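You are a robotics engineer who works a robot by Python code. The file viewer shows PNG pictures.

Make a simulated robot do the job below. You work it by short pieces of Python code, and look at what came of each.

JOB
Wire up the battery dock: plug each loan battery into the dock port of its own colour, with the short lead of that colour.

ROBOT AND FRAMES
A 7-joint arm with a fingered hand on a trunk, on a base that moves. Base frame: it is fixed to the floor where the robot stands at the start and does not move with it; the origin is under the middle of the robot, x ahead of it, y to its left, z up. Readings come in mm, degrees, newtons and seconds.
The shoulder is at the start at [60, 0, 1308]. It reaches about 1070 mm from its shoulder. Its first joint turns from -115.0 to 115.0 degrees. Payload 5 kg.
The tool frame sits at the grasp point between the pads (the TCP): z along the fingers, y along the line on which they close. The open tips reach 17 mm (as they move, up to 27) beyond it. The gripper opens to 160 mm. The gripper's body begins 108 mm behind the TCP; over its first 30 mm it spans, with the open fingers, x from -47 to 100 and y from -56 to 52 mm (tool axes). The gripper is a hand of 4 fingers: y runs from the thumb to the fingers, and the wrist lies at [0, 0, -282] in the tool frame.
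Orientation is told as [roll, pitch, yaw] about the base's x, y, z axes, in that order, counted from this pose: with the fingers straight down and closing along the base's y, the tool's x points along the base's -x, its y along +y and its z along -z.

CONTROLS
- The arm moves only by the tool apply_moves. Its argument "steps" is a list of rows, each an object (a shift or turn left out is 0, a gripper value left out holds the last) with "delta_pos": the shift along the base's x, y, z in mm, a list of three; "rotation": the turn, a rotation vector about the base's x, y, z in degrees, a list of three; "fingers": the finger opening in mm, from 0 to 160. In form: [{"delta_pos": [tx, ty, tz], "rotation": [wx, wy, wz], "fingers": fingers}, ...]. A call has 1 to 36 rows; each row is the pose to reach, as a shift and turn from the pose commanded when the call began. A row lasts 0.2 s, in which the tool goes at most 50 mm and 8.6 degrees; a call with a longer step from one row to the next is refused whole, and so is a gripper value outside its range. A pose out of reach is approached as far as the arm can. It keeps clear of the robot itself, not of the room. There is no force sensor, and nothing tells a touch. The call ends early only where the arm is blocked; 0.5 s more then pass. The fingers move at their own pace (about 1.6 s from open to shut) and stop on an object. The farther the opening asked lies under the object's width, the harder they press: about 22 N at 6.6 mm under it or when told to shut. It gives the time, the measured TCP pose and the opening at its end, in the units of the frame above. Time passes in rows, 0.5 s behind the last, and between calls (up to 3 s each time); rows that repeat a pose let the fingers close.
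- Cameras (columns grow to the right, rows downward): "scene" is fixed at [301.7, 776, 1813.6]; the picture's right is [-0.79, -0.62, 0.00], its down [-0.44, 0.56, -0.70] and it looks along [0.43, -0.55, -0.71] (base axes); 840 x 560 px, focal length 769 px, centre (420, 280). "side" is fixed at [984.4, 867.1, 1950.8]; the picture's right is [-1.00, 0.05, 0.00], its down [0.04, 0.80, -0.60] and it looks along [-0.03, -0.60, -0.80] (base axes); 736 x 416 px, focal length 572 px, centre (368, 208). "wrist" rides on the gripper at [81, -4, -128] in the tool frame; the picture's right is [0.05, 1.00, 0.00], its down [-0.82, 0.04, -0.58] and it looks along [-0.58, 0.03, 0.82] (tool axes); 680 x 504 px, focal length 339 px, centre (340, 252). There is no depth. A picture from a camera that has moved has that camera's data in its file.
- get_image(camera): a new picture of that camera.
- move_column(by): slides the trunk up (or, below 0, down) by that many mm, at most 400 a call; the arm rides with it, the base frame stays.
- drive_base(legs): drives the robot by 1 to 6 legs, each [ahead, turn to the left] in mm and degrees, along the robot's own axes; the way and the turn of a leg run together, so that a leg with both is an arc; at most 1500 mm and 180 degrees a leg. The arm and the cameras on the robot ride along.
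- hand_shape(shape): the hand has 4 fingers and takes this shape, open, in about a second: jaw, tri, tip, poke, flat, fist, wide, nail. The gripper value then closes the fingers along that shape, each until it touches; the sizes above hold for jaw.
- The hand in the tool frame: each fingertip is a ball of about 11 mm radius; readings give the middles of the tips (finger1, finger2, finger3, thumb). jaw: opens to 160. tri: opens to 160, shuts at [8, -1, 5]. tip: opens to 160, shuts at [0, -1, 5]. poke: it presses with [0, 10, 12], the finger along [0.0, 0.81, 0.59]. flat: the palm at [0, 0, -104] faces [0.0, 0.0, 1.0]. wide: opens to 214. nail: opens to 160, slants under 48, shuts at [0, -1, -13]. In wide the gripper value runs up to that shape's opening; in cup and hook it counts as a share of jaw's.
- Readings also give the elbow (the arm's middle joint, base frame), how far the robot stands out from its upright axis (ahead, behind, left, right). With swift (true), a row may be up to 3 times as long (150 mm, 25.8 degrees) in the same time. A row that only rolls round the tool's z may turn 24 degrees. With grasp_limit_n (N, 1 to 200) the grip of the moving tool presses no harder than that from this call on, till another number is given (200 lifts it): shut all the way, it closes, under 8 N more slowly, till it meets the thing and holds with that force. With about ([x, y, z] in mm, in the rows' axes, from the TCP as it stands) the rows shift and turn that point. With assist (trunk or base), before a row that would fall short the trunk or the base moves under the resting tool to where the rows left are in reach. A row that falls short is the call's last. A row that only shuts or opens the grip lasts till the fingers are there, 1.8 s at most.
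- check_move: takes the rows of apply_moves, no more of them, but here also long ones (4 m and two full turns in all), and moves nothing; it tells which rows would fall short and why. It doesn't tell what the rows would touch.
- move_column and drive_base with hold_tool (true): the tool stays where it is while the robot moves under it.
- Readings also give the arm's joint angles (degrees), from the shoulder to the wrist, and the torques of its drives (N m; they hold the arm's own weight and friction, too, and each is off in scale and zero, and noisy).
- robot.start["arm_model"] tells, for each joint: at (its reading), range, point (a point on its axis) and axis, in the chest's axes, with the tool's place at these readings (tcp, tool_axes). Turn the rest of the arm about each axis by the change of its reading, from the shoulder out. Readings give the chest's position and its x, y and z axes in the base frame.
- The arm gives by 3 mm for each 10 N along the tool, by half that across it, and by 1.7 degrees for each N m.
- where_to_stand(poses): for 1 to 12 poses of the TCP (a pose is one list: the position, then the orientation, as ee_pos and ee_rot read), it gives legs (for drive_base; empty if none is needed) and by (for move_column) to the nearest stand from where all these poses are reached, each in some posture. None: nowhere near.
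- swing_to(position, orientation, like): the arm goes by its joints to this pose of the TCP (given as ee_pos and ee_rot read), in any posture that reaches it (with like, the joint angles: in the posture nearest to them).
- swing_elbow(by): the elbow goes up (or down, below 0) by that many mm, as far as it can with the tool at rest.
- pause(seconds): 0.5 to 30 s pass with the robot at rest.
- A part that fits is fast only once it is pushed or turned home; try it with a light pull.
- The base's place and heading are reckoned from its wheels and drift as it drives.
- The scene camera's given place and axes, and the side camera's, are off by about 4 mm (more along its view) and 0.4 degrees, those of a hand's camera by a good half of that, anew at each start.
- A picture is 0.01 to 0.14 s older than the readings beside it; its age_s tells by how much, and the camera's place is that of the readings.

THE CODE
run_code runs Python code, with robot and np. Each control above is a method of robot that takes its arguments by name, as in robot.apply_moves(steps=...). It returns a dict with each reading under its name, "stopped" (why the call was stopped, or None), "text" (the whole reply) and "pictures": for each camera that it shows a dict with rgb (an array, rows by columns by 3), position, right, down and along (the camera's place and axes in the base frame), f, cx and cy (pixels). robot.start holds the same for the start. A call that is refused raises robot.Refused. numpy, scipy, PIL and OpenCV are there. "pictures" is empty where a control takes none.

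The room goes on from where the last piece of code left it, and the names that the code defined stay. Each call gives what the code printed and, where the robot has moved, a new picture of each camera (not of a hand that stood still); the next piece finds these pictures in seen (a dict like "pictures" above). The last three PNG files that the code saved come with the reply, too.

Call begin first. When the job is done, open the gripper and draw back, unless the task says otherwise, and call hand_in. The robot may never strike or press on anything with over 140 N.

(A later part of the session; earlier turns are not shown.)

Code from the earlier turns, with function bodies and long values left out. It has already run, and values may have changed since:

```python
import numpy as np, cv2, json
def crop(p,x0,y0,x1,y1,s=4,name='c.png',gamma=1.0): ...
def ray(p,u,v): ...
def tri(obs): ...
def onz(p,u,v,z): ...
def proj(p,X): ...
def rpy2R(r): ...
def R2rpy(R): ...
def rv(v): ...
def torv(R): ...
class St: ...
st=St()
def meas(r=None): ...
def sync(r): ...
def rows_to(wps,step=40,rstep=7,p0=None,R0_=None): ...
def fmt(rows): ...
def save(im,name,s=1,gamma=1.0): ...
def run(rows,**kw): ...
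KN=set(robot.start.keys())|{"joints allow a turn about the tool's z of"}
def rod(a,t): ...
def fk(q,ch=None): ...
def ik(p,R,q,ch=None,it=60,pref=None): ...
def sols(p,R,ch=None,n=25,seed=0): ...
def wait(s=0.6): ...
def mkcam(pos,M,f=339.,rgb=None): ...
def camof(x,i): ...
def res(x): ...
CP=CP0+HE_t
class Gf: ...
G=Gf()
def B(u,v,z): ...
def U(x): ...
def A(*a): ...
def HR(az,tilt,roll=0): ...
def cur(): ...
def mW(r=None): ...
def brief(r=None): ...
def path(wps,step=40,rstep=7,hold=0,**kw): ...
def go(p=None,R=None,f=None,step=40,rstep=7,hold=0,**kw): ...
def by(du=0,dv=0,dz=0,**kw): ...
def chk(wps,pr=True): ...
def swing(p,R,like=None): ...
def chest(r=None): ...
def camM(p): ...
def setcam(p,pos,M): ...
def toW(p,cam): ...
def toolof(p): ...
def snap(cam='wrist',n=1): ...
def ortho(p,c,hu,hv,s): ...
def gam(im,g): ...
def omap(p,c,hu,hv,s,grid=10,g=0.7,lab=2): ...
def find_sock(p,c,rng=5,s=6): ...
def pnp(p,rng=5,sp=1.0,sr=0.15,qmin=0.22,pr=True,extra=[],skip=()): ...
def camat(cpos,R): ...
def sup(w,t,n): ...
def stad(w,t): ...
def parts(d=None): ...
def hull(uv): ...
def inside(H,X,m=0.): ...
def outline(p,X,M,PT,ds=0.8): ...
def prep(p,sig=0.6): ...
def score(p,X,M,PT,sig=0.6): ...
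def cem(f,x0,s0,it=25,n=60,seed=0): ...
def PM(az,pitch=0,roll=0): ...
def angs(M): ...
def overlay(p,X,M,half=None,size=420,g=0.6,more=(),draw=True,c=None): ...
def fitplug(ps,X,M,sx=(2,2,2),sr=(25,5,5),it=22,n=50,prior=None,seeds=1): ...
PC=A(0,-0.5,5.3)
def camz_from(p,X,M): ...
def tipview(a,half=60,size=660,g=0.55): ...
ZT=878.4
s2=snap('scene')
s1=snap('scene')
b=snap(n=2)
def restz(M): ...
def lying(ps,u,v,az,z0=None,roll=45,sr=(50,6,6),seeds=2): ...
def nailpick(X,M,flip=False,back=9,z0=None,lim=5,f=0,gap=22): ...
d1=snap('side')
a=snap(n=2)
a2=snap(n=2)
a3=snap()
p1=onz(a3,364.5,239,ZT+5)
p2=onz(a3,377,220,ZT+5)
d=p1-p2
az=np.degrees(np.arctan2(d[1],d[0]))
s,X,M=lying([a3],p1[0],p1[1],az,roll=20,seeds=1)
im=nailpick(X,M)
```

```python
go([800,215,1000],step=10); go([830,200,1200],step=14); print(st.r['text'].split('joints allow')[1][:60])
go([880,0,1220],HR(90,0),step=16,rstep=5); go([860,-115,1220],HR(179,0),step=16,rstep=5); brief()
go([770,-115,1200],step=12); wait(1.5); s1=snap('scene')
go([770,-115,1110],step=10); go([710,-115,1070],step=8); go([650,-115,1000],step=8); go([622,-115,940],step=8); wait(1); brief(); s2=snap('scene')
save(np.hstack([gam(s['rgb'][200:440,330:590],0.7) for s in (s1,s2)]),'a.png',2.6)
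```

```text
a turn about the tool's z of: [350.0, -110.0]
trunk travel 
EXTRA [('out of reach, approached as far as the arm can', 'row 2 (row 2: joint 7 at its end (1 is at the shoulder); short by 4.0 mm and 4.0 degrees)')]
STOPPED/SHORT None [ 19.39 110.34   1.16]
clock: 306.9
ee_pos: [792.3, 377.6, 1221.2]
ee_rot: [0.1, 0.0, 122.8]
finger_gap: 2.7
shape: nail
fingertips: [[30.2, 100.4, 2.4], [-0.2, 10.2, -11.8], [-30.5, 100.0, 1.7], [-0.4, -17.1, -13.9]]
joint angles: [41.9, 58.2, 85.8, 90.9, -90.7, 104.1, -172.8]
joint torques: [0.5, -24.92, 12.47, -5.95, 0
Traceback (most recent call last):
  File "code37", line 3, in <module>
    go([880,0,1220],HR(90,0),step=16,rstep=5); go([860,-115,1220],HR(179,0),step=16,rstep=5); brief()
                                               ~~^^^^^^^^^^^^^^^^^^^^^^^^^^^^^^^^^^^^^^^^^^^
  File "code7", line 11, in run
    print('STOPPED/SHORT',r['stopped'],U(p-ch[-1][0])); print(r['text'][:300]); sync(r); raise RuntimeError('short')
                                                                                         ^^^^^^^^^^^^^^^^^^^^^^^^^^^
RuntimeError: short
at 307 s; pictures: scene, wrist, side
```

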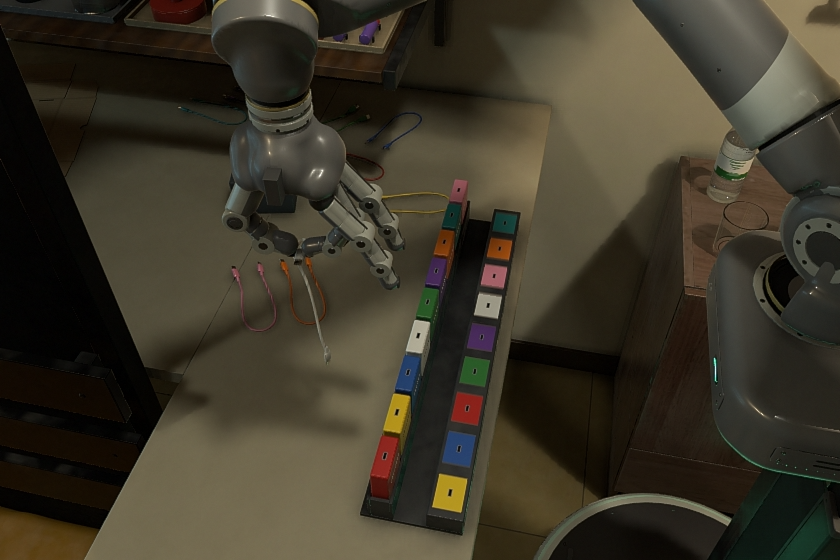

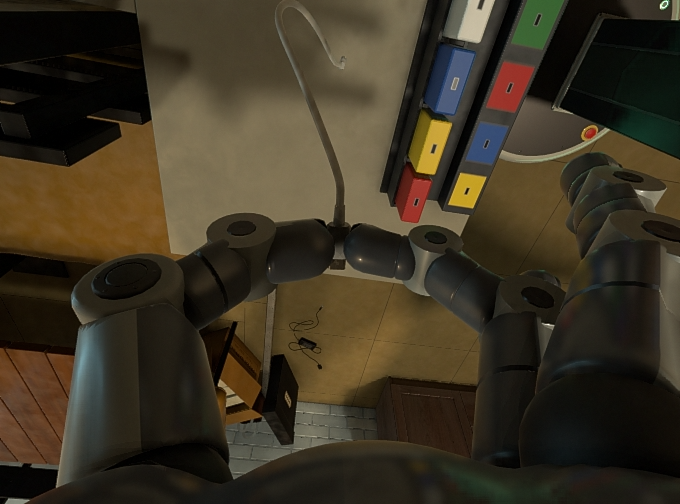

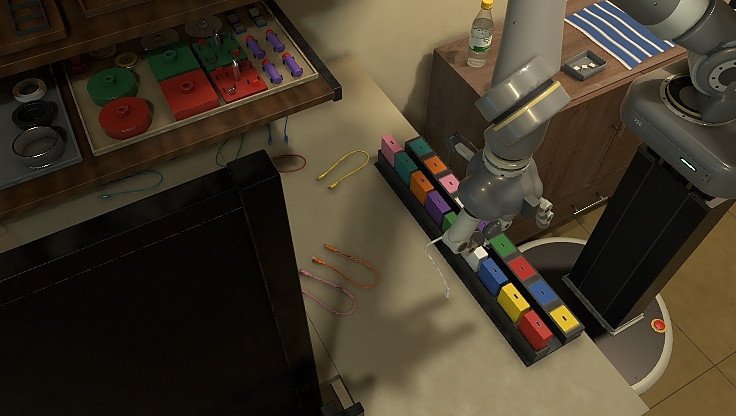

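```python
go([880,-20,1220],HR(0,0),step=16,rstep=6); go([870,-80,1220],HR(-90,0),step=16,rstep=6); go([860,-115,1220],HR(-179,0),step=16,rstep=6); brief()
go([770,-115,1200],step=12); wait(1.5); s1=snap('scene')
go([770,-115,1110],step=10); go([710,-115,1070],step=8); go([650,-115,1000],step=8); go([622,-115,940],step=8); wait(1); brief(); s2=snap('scene')
save(np.hstack([gam(s['rgb'][200:440,330:590],0.7) for s in (s1,s2)]),'a.png',2.6)
```

```text
t 318.4 at [ 860.4 -115.8 1219.9] err [ 0.4 -0.8 -0.1] rerr [-0.1 -0.  -0.2] gap 2.7 q [ 56  59  89  96 -92 105  94] elb [ 530. -329. 1502.] 
t 334.7 at [ 622.1 -115.9  939.7] err [ 0.1 -0.9 -0.3] rerr [0.3 0.1 0. ] gap 2.7 q [  74   78   69  143 -122   80  134] elb [ 445. -434. 1375.]
at 335 s; pictures: scene, wrist, side, a.png
```

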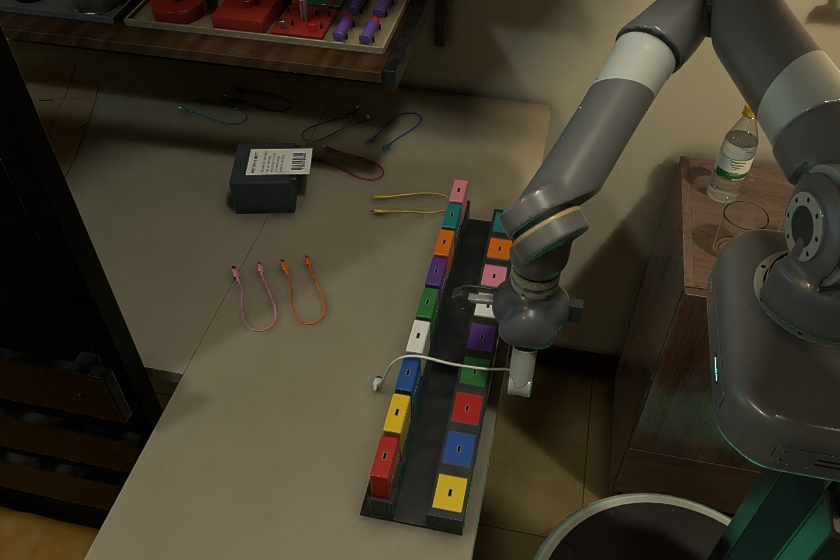

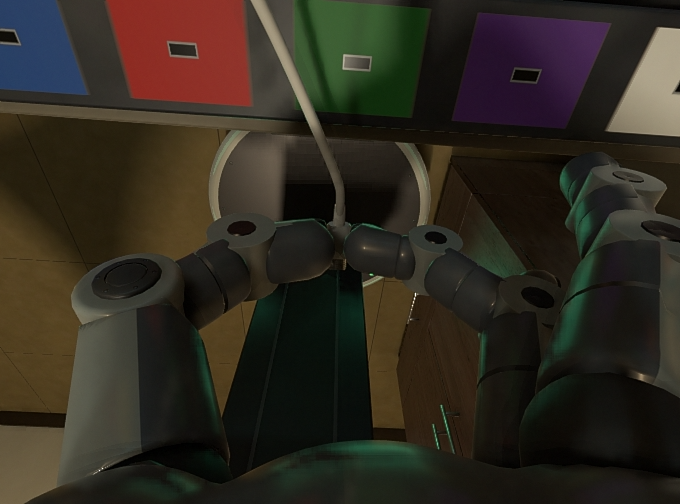

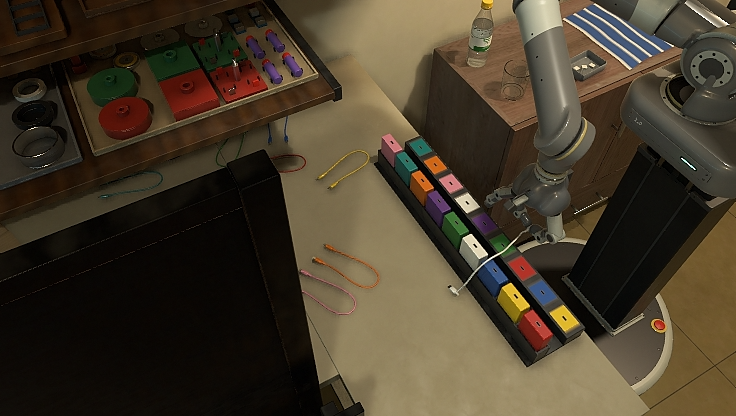

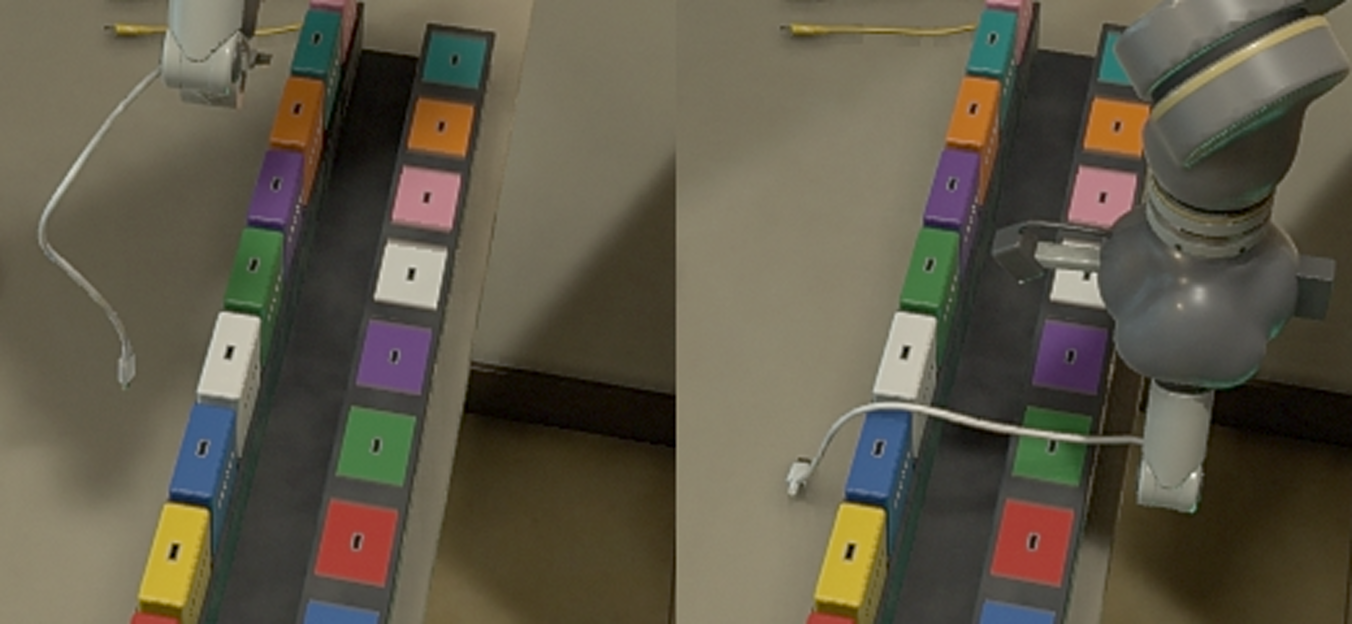

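```python
go([624,-112,934],step=4); go(f=25,hold=3); by(dz=60,step=12); wait(1); s1=snap('scene'); a=snap(n=2)
go([660,-100,1020],HR(-90,0),f=60,step=16); go([670,-100,1000],HR(0,0)); wait(); brief(); a2=snap(n=2); s2=snap('scene')
crop(s1,350,300,560,440,5,'a.png',0.7)
```

```text
t 346.4 at [670.7 -99.6 998. ] err [ 0.7  0.4 -2. ] rerr [-0.1  0.1 -0.3] gap 60.4 q [ 67  61  73 137 -99  68 -46] elb [ 477. -378. 1488.]
at 346 s; pictures: scene, wrist, side, a.png
```

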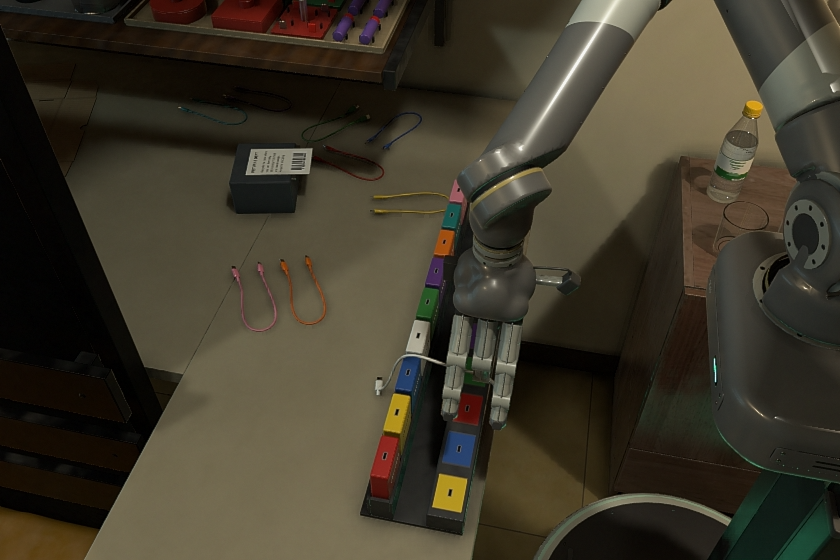

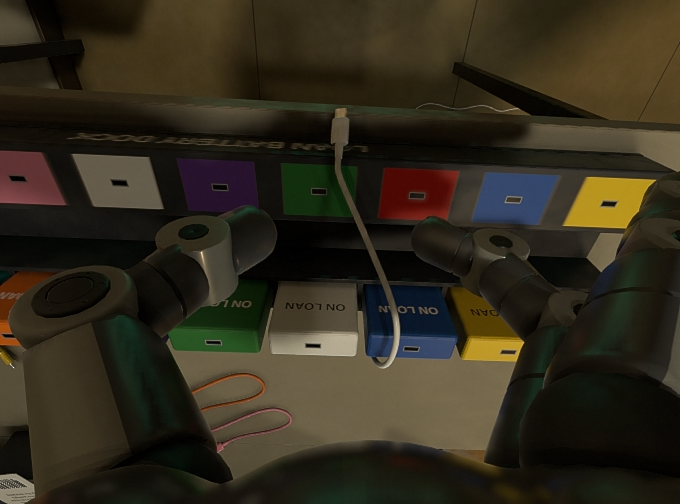

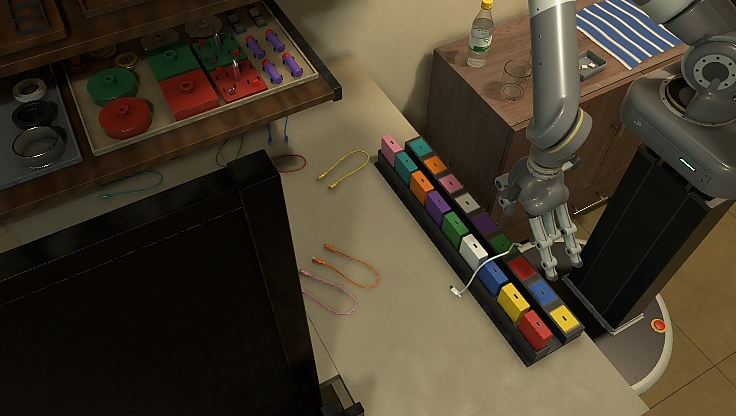

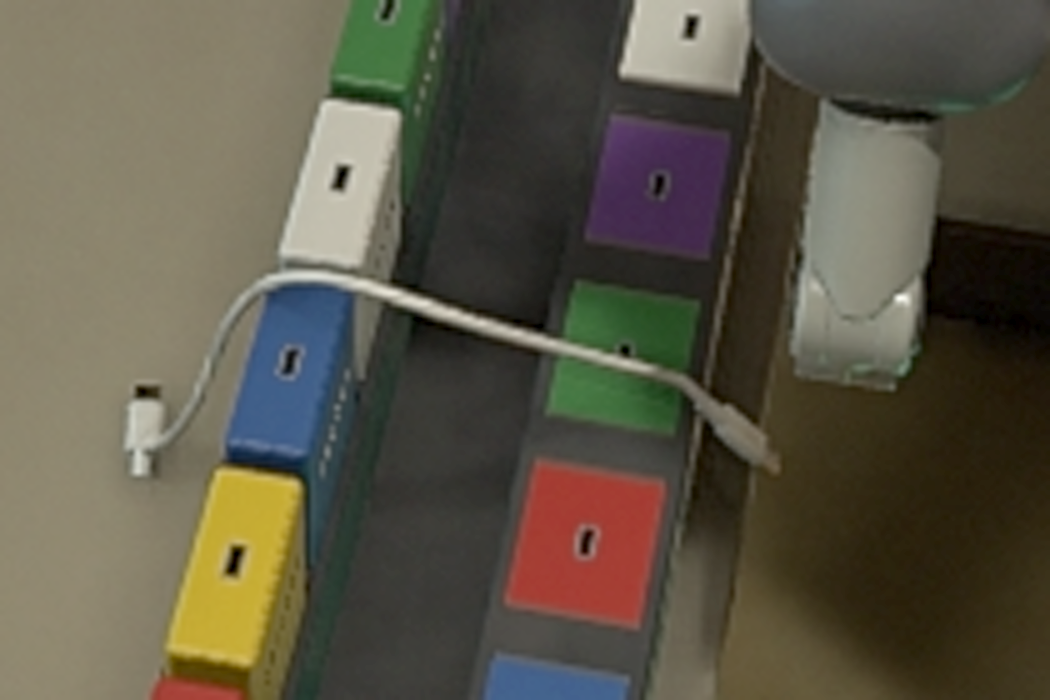

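```python
go([660,-150,975],HR(15,0)); wait(); a3=snap(n=2)
a=pnp(a);a2=pnp(a2);a3=pnp(a3)
X,e=tri([(a2,341,118),(s1,350+757/5,300+452/5)]); print(X,e)
f=fitplug([a2,a3,a],X,PM(180,40,0),sx=(2,2,2),sr=(20,10,10),seeds=2); s,X,M=f[0]; print(s,X,angs(M),f[1][0])
save(np.hstack([overlay(q,X,M,size=330) for q in (a,a2,a3,s1)]),'a.png')
```

```text
pnp [ 0.18 -0.29 -1.53  0.19 -0.02  0.  ] n 4 good 4 med 0.08
pnp [-1.15  0.49 -1.25 -0.15 -0.43  0.06] n 11 good 11 med 0.13
pnp [ 0.11  0.92 -1.16  0.05 -0.26 -0.15] n 6 good 4 med 0.21
[ 645.22 -102.8   898.83] [0.71, 0.71]
0.7004549862326991 [ 645.34 -102.97  900.54] [179.03  43.24 -16.6 ] 0.7003713425311752
at 348 s; pictures: scene, wrist, side, a.png
```

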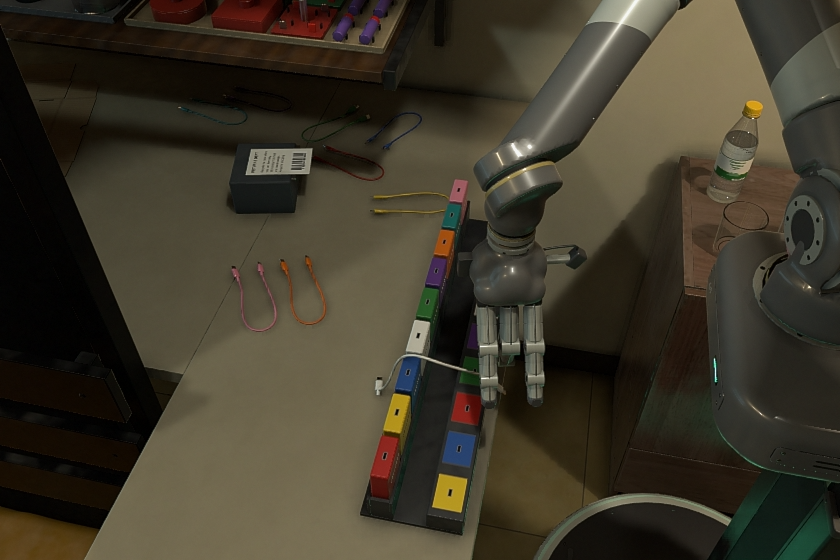

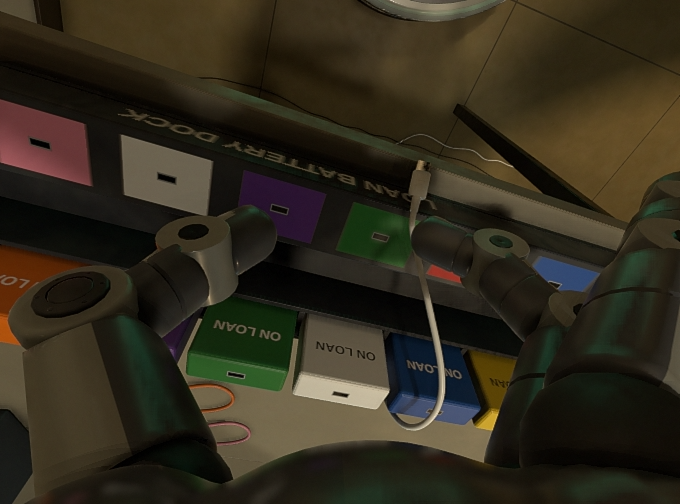

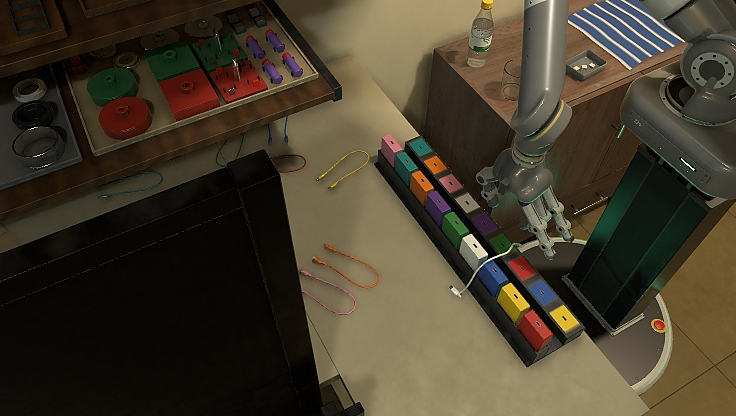

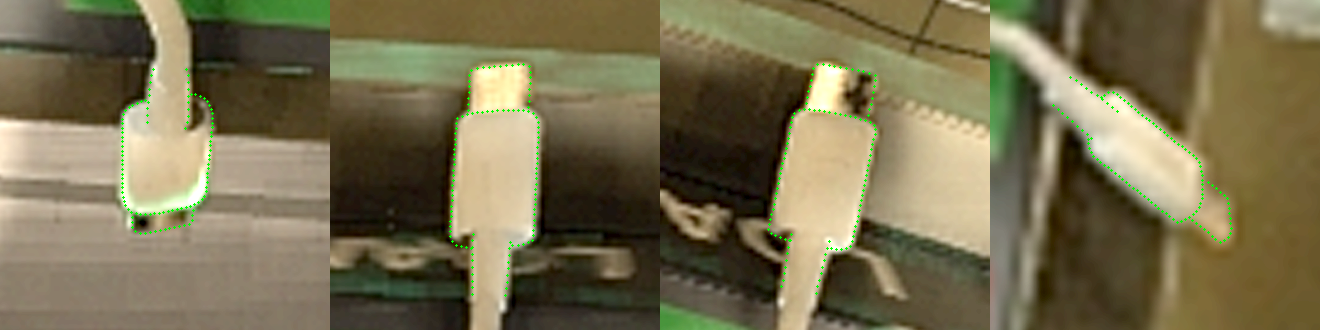

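```python
XA,MA=X.copy(),M.copy()
def tq(n=3):
    v=[st.r['joint torques']]
    for i in range(n-1): v.append(wait(0.5)['joint torques'])
    return np.mean(v,0)
def force(dt):
    x,X,pts,axs=fk(st.r['joint angles']); J=np.cross(axs,x-pts)/1000; w=1/A(.12,.12,.12,.1,.05,.05,.05)
    return np.linalg.lstsq(J*w[:,None],-dt*w,rcond=None)[0]
def touch(z0,z1,dz=1.,fmax=2.5,pr=True):
    c=cur()[0]; c[2]=z0+dz; go(c,step=10); c[2]=z0; go(c); t0=tq(3); log=[]
    while c[2]>z1:
        c[2]-=dz; go(c); F=force(tq(2)-t0); log.append((c[2],F[2],mW()[0][2]))
        if F[2]>fmax: break
    if pr: print(np.array(log).T.round(1))
    return log
go([700,-100,1060]); st.r=robot.hand_shape(shape='tip'); go(f=11)
go([930,60,1050],HR(0,0)); go([930,60,930]); print(st.r['fingertips'])
for ti in (0,25):
    go([930,60,925],HR(0,ti)); touch(905,890,fmax=4)
go([930,60,960])
```

```text
[[29.6, 124.5, -14.7], [0.4, 16.5, 6.1], [-29.7, 125.2, -14.7], [0.6, -18.0, 4.4]]
[[904.  903.  902.  901.  900.  899.  898. ]
 [  0.1   0.3   0.2   0.1   2.2   3.4   6.1]
 [902.6 901.3 900.3 898.6 898.2 898.  898.2]]
[[904.  903.  902.  901.  900.  899. ]
 [ -0.4  -0.5  -0.5   0.3   3.    4.4]
 [903.2 901.9 900.6 900.6 900.6 900.3]]
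at 376 s; pictures: scene, wrist, side
```

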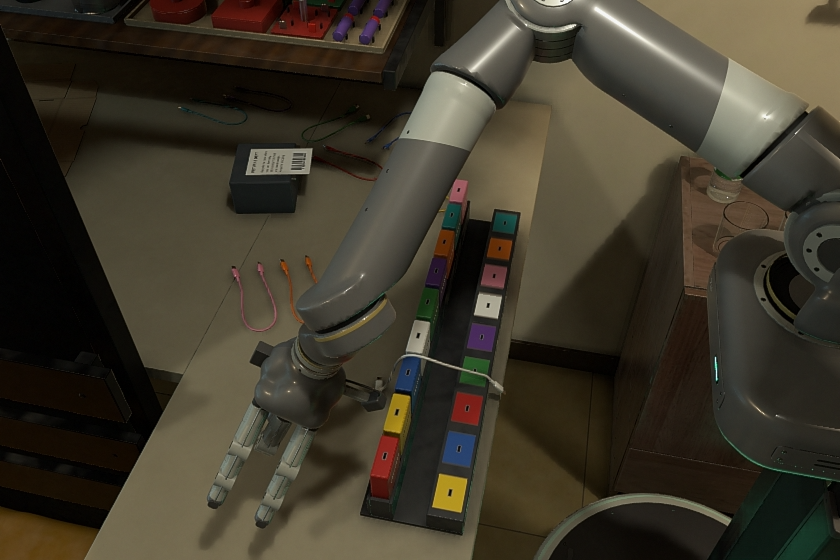

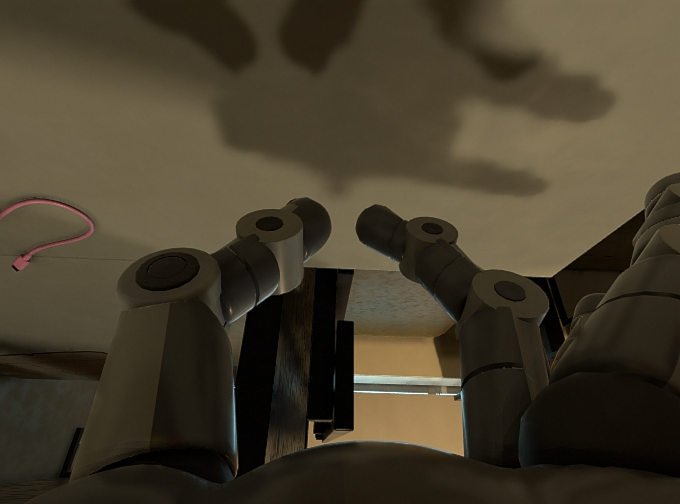

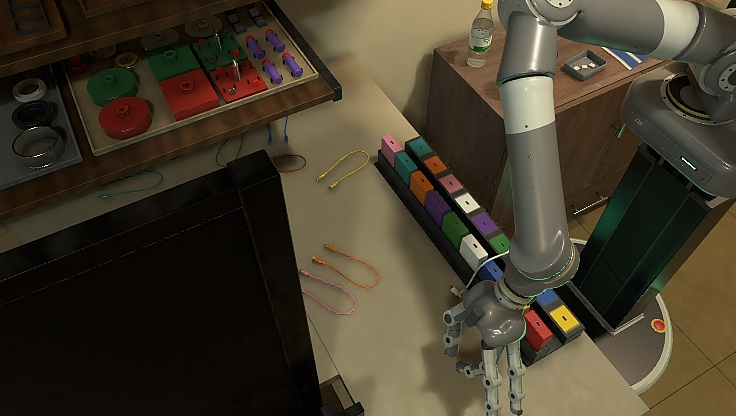

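```python
def graspR(M,th,rho=0,side=1):
    M=M@rv([rho,0,0]); a=M[:,0]; n=M[:,2]*side; t=np.radians(th)
    z=np.sin(t)*a-np.cos(t)*n; x=np.cos(t)*a+np.sin(t)*n
    return np.c_[x,np.cross(z,x),z]
def hand_pts(p,R):
    L={'idle1':(30,124,-14.7),'idle3':(-30,124,-14.7),'thDIP':(0,-42,-22),'thPIP':(0,-60,-57),'cam':CP,'wrist':(0,0,-282)}
    return {k:(p+R@np.array(v,float)).round(0) for k,v in L.items()}
R=graspR(MA,58,8); c=XA-MA[:,0]*13+MA[:,2]*1.0; p=c-R@PC
print(p,R,hand_pts(p,R))
go([900,0,1060],HR(0,0),f=24); chk([(p-R[:,2]*90,R),(p,R)])
go([700,-100,1060]); go(p-R[:,2]*90,R); go(p-R[:,2]*30,step=15); wait(); a=pnp(snap(n=2)); brief()
e,E=toolof(a); print('tool-cmd',e-cur()[0],torv(E@cur()[1].T))
s,X,M=fitplug([a,a2,a3],XA,MA,sx=(.5,.5,.5),sr=(5,3,3))[0]; print(s,X,angs(M))
save(overlay(a,X,M,half=60,size=500),'a.png')
```

```text
[ 655.47 -103.35  915.3 ] [[-0.96 -0.09 -0.26]
 [-0.11  0.99  0.08]
 [ 0.25  0.11 -0.96]] {'idle1': array([620.,  15., 950.]), 'idle3': array([678.,  22., 936.]), 'thDIP': array([ 665., -147.,  932.]), 'thPIP': array([ 675., -168.,  964.]), 'cam': array([ 611., -129., 1058.]), 'wrist': array([ 728., -127., 1187.])}
every row is in reach
pnp [ 0.8  -0.11 -0.56 -0.14 -0.03 -0.07] n 4 good 3 med 0.15
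t 381.7 at [ 664.7 -105.8  943.6] err [ 1.5  0.  -0.6] rerr [-0.2 -0.1 -0.2] gap 23.5 q [ 59  67  61 124 -87  70 -68] elb [ 528. -374. 1441.] 
tool-cmd [ 1.98  0.9  -1.15] [-0.34 -0.11 -0.14]
0.7326743936193095 [ 645.41 -102.88  900.33] [179.66  42.2  -13.86]
at 382 s; pictures: scene, wrist, side, a.png
```

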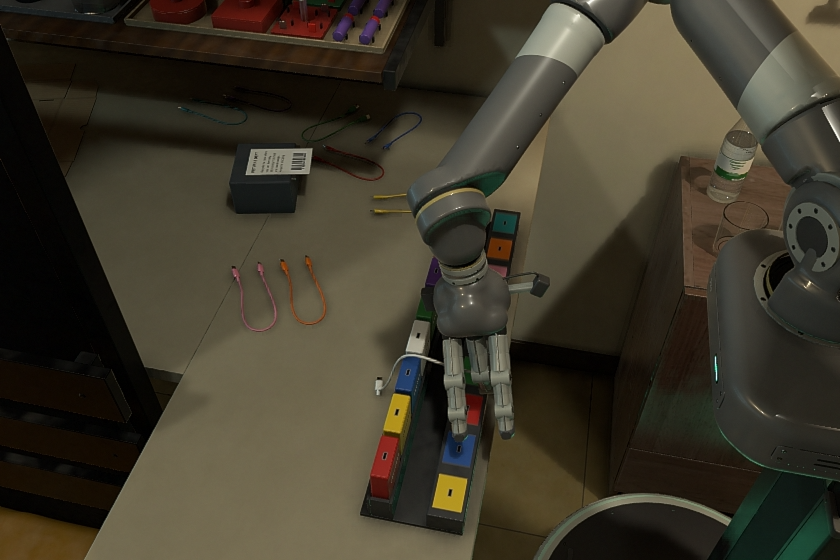

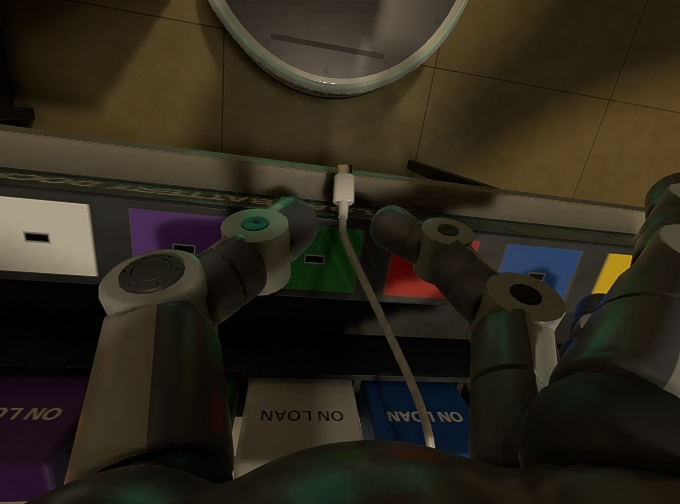

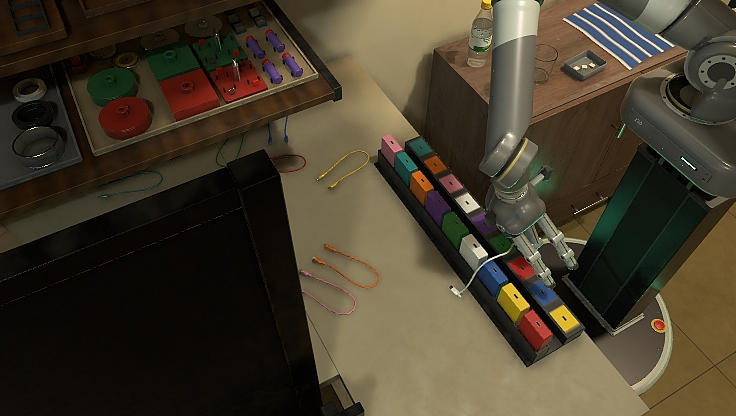

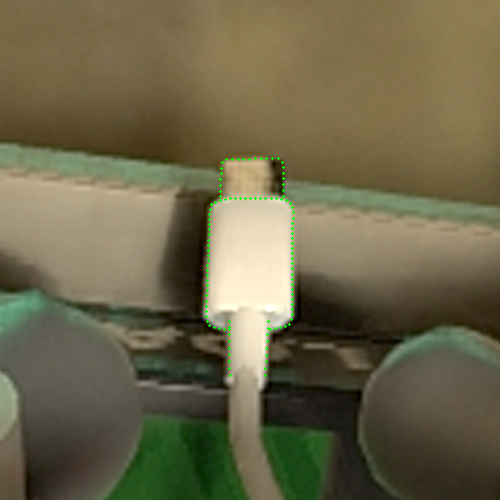

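```python
def fixcmd(d): st.p=st.p+G.T@np.array(d,float)
fixcmd([1.6,0.6,-1.2]); XA,MA=X,M
c=XA-MA[:,0]*13+MA[:,2]*1.0; p=c-R@PC
go(p-R[:,2]*8,step=8); t0=tq(); go(p,step=4); print(force(tq()-t0)); a=pnp(snap(n=2)); e,E=toolof(a); print('tool-cmd',e-cur()[0])
s,X,M=fitplug([a],XA,MA,sx=(.5,.5,.5),sr=(3,2,2))[0]; print(s,X,angs(M)); print('pinch in plug frame',MA.T@(e+E@PC-XA))
go(f=6,grasp_limit_n=200,hold=3); wait(); b=pnp(snap(n=2)); print(st.r['finger_gap'],st.r['fingertips'],force(tq()-t0))
save(np.hstack([overlay(a,X,M,half=50,size=500),overlay(b,X,M,half=50,size=500)]),'a.png')
```

```text
STOPPED/SHORT None [ 6.2  -1.7  15.92]
clock: 382.7
ee_pos: [643.8, 191.8, 938.6]
ee_rot: [3.7, 13.3, 32.0]
finger_gap: 27.6
shape: tip
fingertips: [[29.6, 124.5, -14.7], [0.1, 23.5, 5.9], [-29.7, 125.2, -14.7], [-0.2, -21.6, 0.3]]
joint angles: [58.0, 66.5, 59.9, 124.7, -89.0, 69.1, -64.5]
joint torques: [-2.81, -5.58, -1.44, 8.11, 2.37
Traceback (most recent call last):
  File "code43", line 5, in <module>
    go(p-R[:,2]*8,step=8); t0=tq(); go(p,step=4); print(force(tq()-t0)); a=pnp(snap(n=2)); e,E=toolof(a); print('tool-cmd',e-cur()[0])
    ~~^^^^^^^^^^^^^^^^^^^
  File "code7", line 11, in run
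    print('STOPPED/SHORT',r['stopped'],U(p-ch[-1][0])); print(r['text'][:300]); sync(r); raise RuntimeError('short')
                                                                                         ^^^^^^^^^^^^^^^^^^^^^^^^^^^
RuntimeError: short
at 383 s; pictures: scene, wrist, side
```

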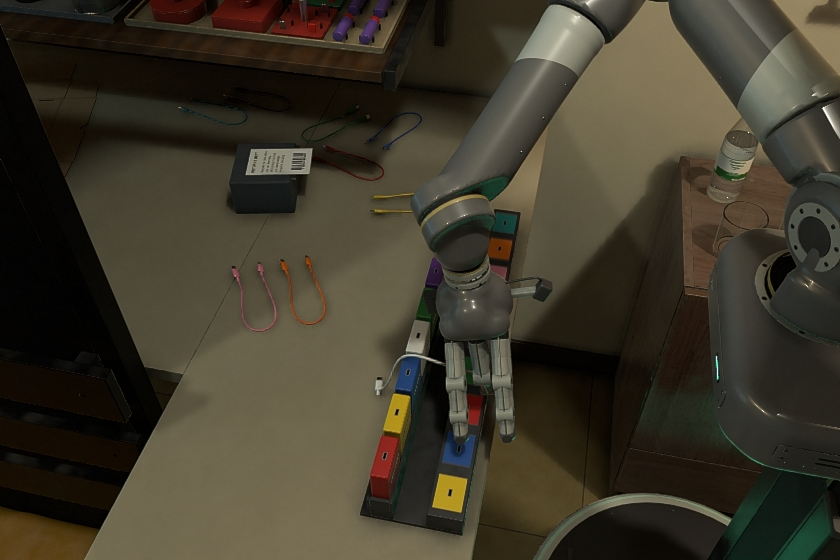

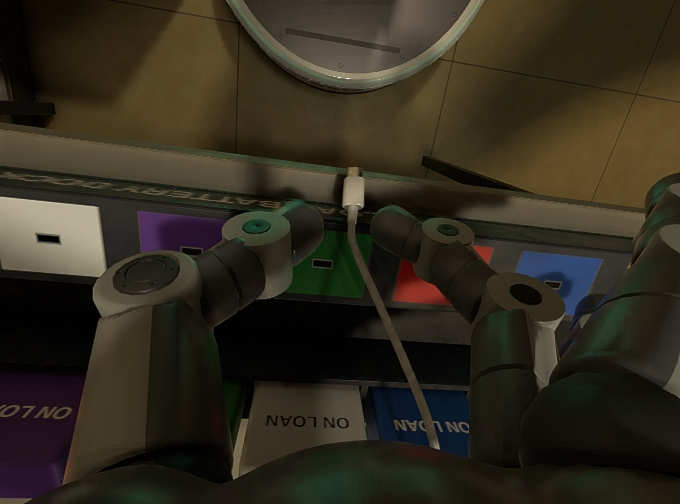

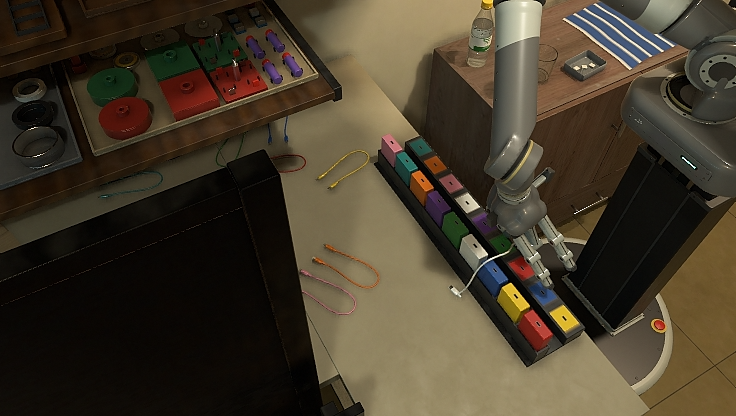

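```python
print(force(np.array(st.r['joint torques'])-np.array([0.5,-27,9,-2,0,0,0])))
st.p=B(*(p-R[:,2]*8)); st.R=G.T@R
go(p-R[:,2]*50,step=15); wait(); brief(); print(st.r['fingertips'])
s1=snap('scene'); q=pnp(s1,rng=4,sp=4,sr=.4,qmin=.1)
```

```text
[ 13.03 -17.14  52.13]
t 384.4 at [ 668.  -108.1  963.3] err [-0.6 -0.8  0.2] rerr [-0.3 -0.1 -0.1] gap 23.7 q [ 60  66  63 124 -85  72 -70] elb [ 518. -373. 1456.] 
[[29.6, 124.5, -14.7], [0.1, 23.5, 5.9], [-29.7, 125.2, -14.7], [-0.3, -25.3, 4.2]]
pnp [ 0.57  0.12 -0.72 -0.03  0.03 -0.01] n 10 good 10 med 0.04
at 384 s; pictures: scene, wrist, side
```

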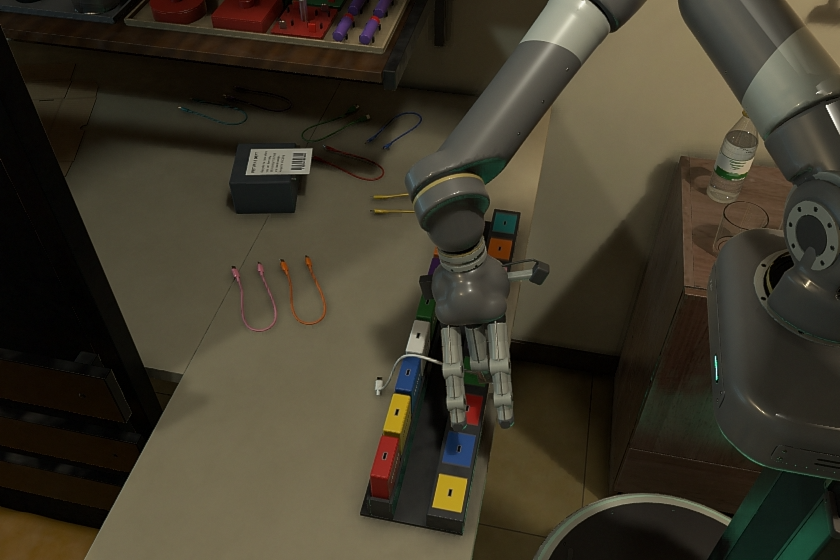

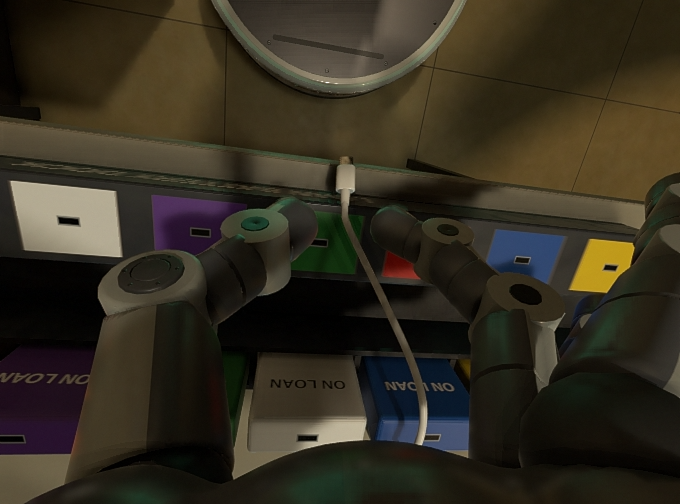

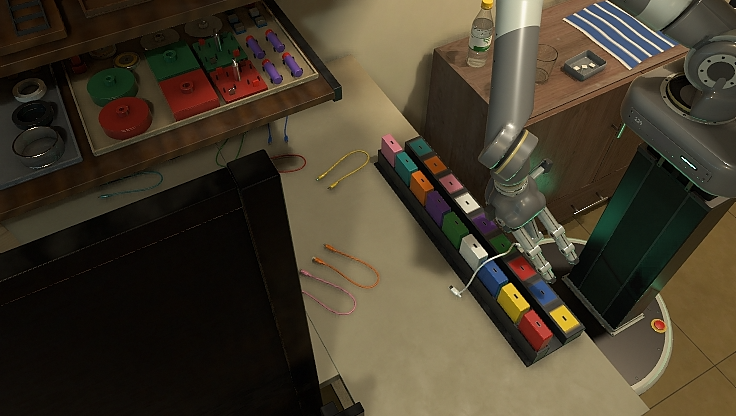

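```python
lib3='''
BOX={'table':(646,1125,-895,290,850,ZT),'table2':(1125,2500,-895,-45,850,ZT),'bar':(665.5,711.5,-481,118,870,917.4),'plate':(665,800,-481,118,870,883),
'holder':(753,791,-481,118,870,935),'bats':(760.5,783.5,-476,113,870,978),'shelf':(886,2500,-895,-462,1146,2000),'wall':(-2000,3000,-1100,-893,0,2500),
'rail':(880,915,-895,-870,1000,2000),'panel':(1125,2500,-45,110,0,1800),'printer':(1070,1205,-575,-408,870,956),'cab':(-700,358,-895,-466,0,812),'bottle':(100,330,-850,-540,800,1025)}
def seg(a,b,r0,r1,n):
    t=np.linspace(0,1,n)[:,None]; return np.c_[np.array(a,float)*(1-t)+np.array(b,float)*t,r0*(1-t)+r1*t]
def handmodel(shape,f):
    shut=f<4; g=(max(f,5)-12)/2; P=[];N=[]
    def add(n,S): P.append(S); N.extend([n]*len(S))
    def finger(n,x,tip,dip,pip,mcp,r,nail):
        add(n,seg((x,*tip),(x,*dip),r,r+.8,4)); add(n,seg((x,*dip),(x,*pip),r+1,r+2.5,5)); add(n,seg((x,*pip),(x,*mcp),r+2.5,r+3,6))
        if nail is not None:
            for dx in (-5,5): add(n+'nail',np.array([[x+dx,nail[0],nail[1]-1,1]],float))
    ft=((16.3+g,6),(38.4+.85*g,-13),(55+.45*g,-54),(30,-112),10.5,(15+g,22))
    if shape=='nail' and f<48:
        finger('f2',0,(16.6+g,-12),(45.3+.85*g,-21.4),(69+.45*g,-58),(30,-112),10.5,(9+g,.5)); finger('th',0,(-19.3-g,-14),(-43.3-.85*g,-26.5),(-68-.45*g,-62),(-33,-115),12.5,(-10-g,.5))
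    else:
        finger('f2',0,*ft); finger('th',0,(-18.8-g,4.4),(-30-.85*g,-19.7),(-56-.45*g,-56),(-33,-115),12.5,(-18-g,21.5))
    for n,x in (('f1',30),('f3',-30)):
        if shape=='jaw' or (shape=='tri' and x>0): finger(n,x,*ft)
        else:
            finger(n,x,(124.5,-14.7),(107,-42),(75,-77),(30,-112),10.5,(137,-10))
            if shut: finger(n+'s',x,(95,4),(86,-25),(66,-67),(30,-112),10.5,(104,14))
    for x in (-18,18):
        for y in (-22,22): add('body',seg((x,y,-135),(x,y,-145),33,33,2))
    add('body',A([-50,0,-155,18])); add('neck',seg((0,0,-175),(0,0,-230),40,48,3)); add('wrist',A([0,0,-275,62]))
    add('cam',seg((50,-4,-140),(84,-4,-131),13,20,3))
    return np.vstack(P),np.array(N)
def sdf(X,skip=()):
    ks=[k for k in BOX if k not in skip]; b=np.array([BOX[k] for k in ks],float); lo,hi=b[:,0::2],b[:,1::2]
    d=np.maximum(lo[None]-X[:,None],X[:,None]-hi[None])
    s=np.linalg.norm(np.maximum(d,0),axis=2)+np.minimum(d.max(2),0)
    return s,ks
def clear(p,R,f=None,shape=None,ign=(),skip=()):
    P,N=handmodel(shape or st.r['shape'],st.f if f is None else f)
    s,ks=sdf(p+P[:,:3]@R.T,skip); s=s-P[:,3:]
    if ign: s[np.isin(N,ign)]=999
    i,j=np.unravel_index(np.argmin(s),s.shape); return round(float(s[i,j]),1),str(N[i]),ks[j]
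def armclear(q,ch=None):
    x,X,pts,_=fk(q,ch); S=np.vstack([seg(pts[1],pts[3],70,62,8),seg(pts[3],pts[3],80,80,1),seg(pts[3],pts[5],58,48,10)])
    s,ks=sdf(S[:,:3]); s=s-S[:,3:]; i,j=np.unravel_index(np.argmin(s),s.shape); return round(float(s[i,j]),1),int(i),ks[j]
def run(rows,tol=3,ign=(),arm=True,**kw):
    pp,PR=cur(); f=st.f; c0=clear(pp,PR,ign=ign)[0]; q=np.array(st.r['joint angles']); ch=chest()
    for k,(p,R,ff) in enumerate(rows):
        p=U(p);R=G.T.T@R; f=f if ff is None else ff
        n=int(np.ceil(max(np.linalg.norm(p-pp)/10,np.linalg.norm(torv(R@PR.T))/4,1)))
        for t in np.arange(1,n+1)/n:
            c=clear(pp+(p-pp)*t,rv(torv(R@PR.T)*t)@PR,f,ign=ign)
            if c[0]<tol and c[0]<c0-0.5: raise RuntimeError('would touch %s at row %d %s'%(c,k,p.round(0)))
        pp,PR=p,R
        if arm and (k%3==0 or k==len(rows)-1) and p[1]<-250 and p[0]>740:
            q,e=ik(p,R,q,ch,it=15); c=armclear(q,ch)
            if c[0]<12: raise RuntimeError('arm near %s at row %d'%(c,k))
    for i in range(0,len(rows),36):
        chn=rows[i:i+36]
        r=robot.apply_moves(steps=fmt(chn),**kw); st.r=r
        for x in chn:
            if x[2] is not None: st.f=x[2]
        extra=[k for k in r if k not in KN]
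        if extra: print('EXTRA',[(k,r[k]) for k in extra]); sync(r); raise RuntimeError('short')
        if r['stopped']: print('STOPPED',r['stopped']); sync(r); raise RuntimeError('stopped')
        st.p,st.R=chn[-1][0].copy(),chn[-1][1].copy()
        p,R=meas(r)
        if np.linalg.norm(p-st.p)>9: print('OFF by',(p-st.p)@G.T); raise RuntimeError('off')
    return r
def shape(s):
    c=clear(*cur(),f=160,shape=s)
    if c[0]<10: raise RuntimeError('no room to open %s'%(c,))
    st.r=robot.hand_shape(shape=s); st.f=160
'''
exec(lib3); st.f=24
for th,rho,back,off in [(58,8,13,1),(58,8,11,1),(50,8,12,1.5),(45,6,12,1.5),(45,6,10,1.5)]:
    R=graspR(MA,th,rho); c=XA-MA[:,0]*back+MA[:,2]*off; p=c-R@PC
    print(th,rho,back,off,clear(p,R,20),clear(p,R,20,ign=('th',)),[clear(p+d,R,20)[0] for d in (A(-5,0,0),A(-10,0,10),A(-10,0,25))])
```

```text
58 8 13 1 (-5.7, 'th', 'bar') (0.6, 'f2', 'bar') [-1.4, 6.5, 13.1]
58 8 11 1 (-5.1, 'th', 'bar') (1.1, 'f3', 'bar') [-0.8, 7.3, 13.4]
50 8 12 1.5 (-3.4, 'th', 'bar') (2.4, 'f2', 'bar') [1.6, 8.2, 13.8]
45 6 12 1.5 (-3.3, 'th', 'bar') (3.5, 'f2', 'bar') [1.7, 7.7, 13.1]
45 6 10 1.5 (-1.8, 'th', 'bar') (5.0, 'f2', 'bar') [2.9, 9.2, 13.5]
at 384 s; pictures: none, as the robot has not moved
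```

```python
R=graspR(MA,42,4); c=XA-MA[:,0]*6.5+MA[:,2]*1.5; p=c-R@PC; print(clear(p,R,20))
go(p+[-12,0,40],R,20); go(p+[-8,0,8],step=10); t0=tq(); go(p,step=4,tol=0); print(force(tq()-t0)); a=pnp(snap(n=2)); e,E=toolof(a); print('pinch in plug frame',MA.T@(e+E@PC-XA))
go(f=7,grasp_limit_n=200,hold=3,tol=0); wait(); b=pnp(snap(n=2)); print(st.r['finger_gap'],st.r['fingertips'],force(tq()-t0))
by(du=-22,dz=-2,step=5,tol=0); wait(); b2=snap(n=2)
go(f=22,hold=2); by(du=-8,dz=35,step=10); wait(1); a2=pnp(snap(n=2))
save(np.hstack([overlay(a,XA,MA,half=45,size=440),overlay(b,XA,MA,half=45,size=440),tipview(b2,half=45,size=440)]),'a.png')
```

```text
(0.0, 'th', 'bar')
[-0.91 -0.2  -0.26]
pnp [-0.   -0.21 -0.04 -0.01  0.   -0.01] n 1 good 1 med 0.00
pinch in plug frame [-4.87  0.06  2.43]
pnp [-1.08  0.48 -0.94  0.02  0.08  0.03] n 1 good 1 med 0.01
9.6 [[30.8, 101.4, 1.7], [0.2, 13.6, 5.8], [-29.7, 106.9, -2.4], [0.2, -15.6, 2.4]] [0.31 1.83 3.11]
pnp [-0.28 -0.7  -1.23  0.11 -0.06  0.11] n 5 good 4 med 0.16
at 400 s; pictures: scene, wrist, side, a.png
```

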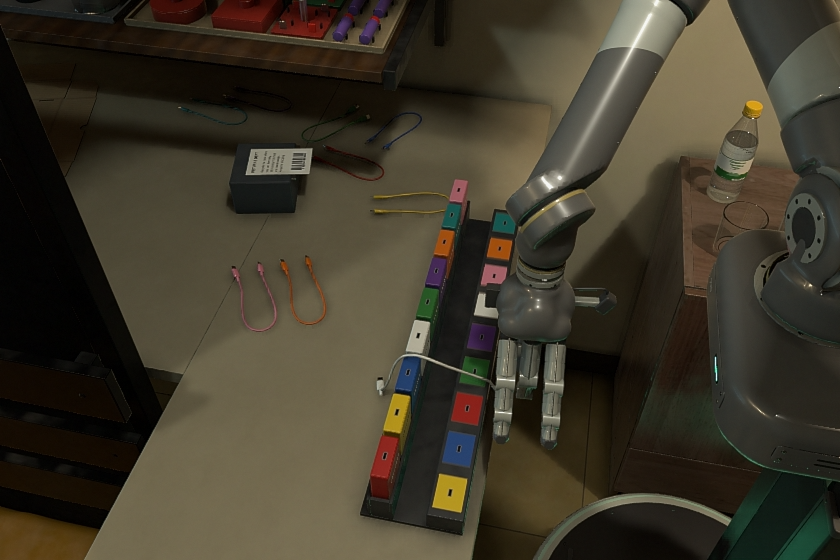

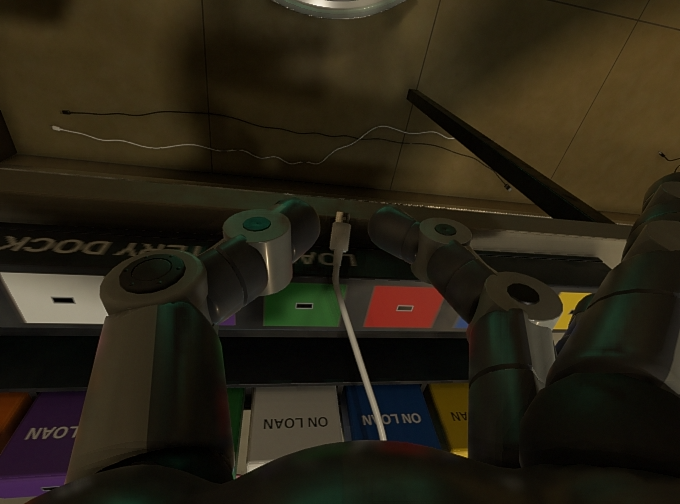

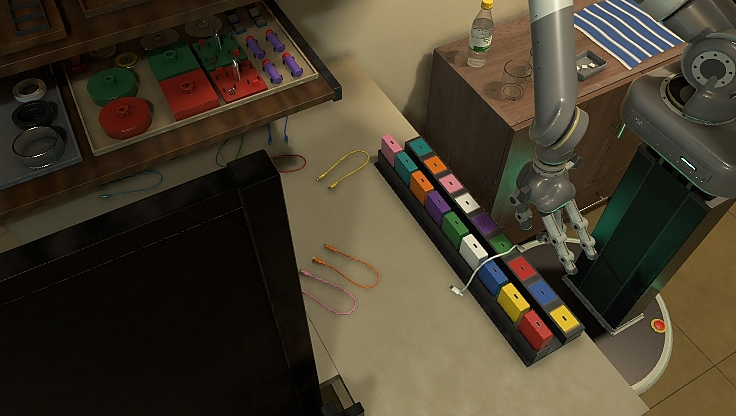

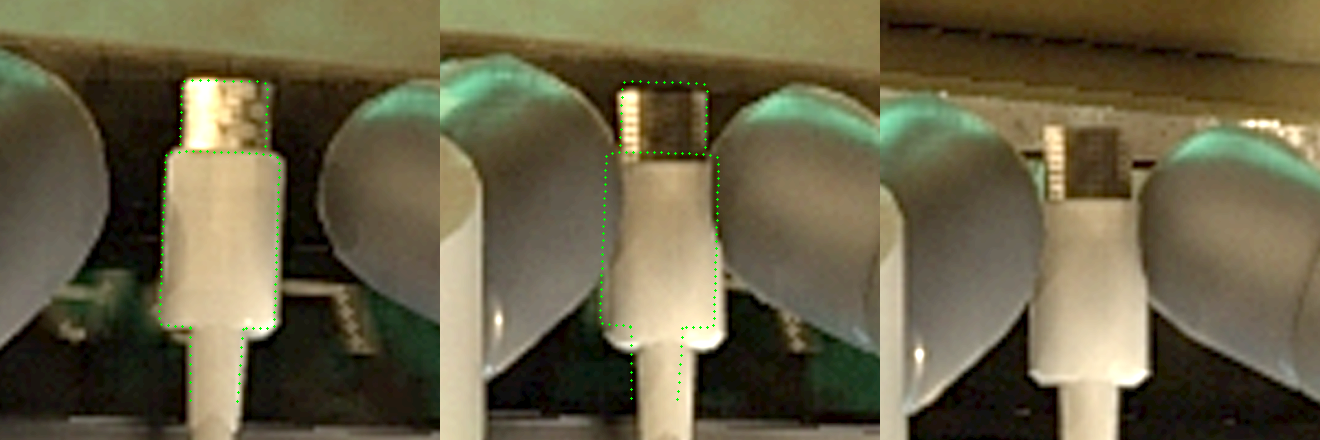

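```python
by(dv=-45,du=15,dz=5); wait(); a3=pnp(snap(n=2)); s1=snap('scene')
X0=XA+A(-8,0,-10)
X,e=tri([(a2,342,224),(a3,*proj(a3,onz(a2,342,224,890)))]); X=onz(a2,342,224,890); print(X)
f=fitplug([a2,a3],X,MA@rv([0,10,0]),sx=(2,2,4),sr=(15,10,8),seeds=3); s,X,M=f[0]; print([round(g[0],2) for g in f],X,angs(M))
save(np.hstack([overlay(q,X,M,size=330) for q in (a2,a3,s1)]),'a.png')
XA,MA=X,M
for th,rho,back,off in [(75,0,13,0),(65,0,13,0),(65,8,13,0),(55,8,13,0),(55,-8,13,0)]:
    R=graspR(MA,th,rho); c=XA-MA[:,0]*back+MA[:,2]*off; p=c-R@PC
    print(th,rho,back,off,clear(p,R,20),clear(p,R,20,ign=('th',)),clear(p,R,0))
```

```text
pnp [-0.17 -0.34 -2.09 -0.15 -0.48 -0.08] n 4 good 4 med 0.10
[643.22 -94.95 890.  ]
[np.float64(0.59), np.float64(0.59), np.float64(0.59)] [640.83 -96.4  894.56] [173.2   48.92   2.75]
75 0 13 0 (-18.1, 'f3', 'bar') (-18.1, 'f3', 'bar') (-29.8, 'f3s', 'bar')
65 0 13 0 (-16.6, 'f3', 'bar') (-16.6, 'f3', 'bar') (-29.2, 'f3s', 'bar')
65 8 13 0 (-11.4, 'f2', 'bar') (-11.4, 'f2', 'bar') (-20.2, 'f3s', 'bar')
55 8 13 0 (-10.0, 'f3', 'bar') (-10.0, 'f3', 'bar') (-19.3, 'f3s', 'bar')
55 -8 13 0 (0.7, 'f3', 'bar') (0.7, 'f3', 'bar') (-19.6, 'f3s', 'bar')
at 401 s; pictures: scene, wrist, side, a.png
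```

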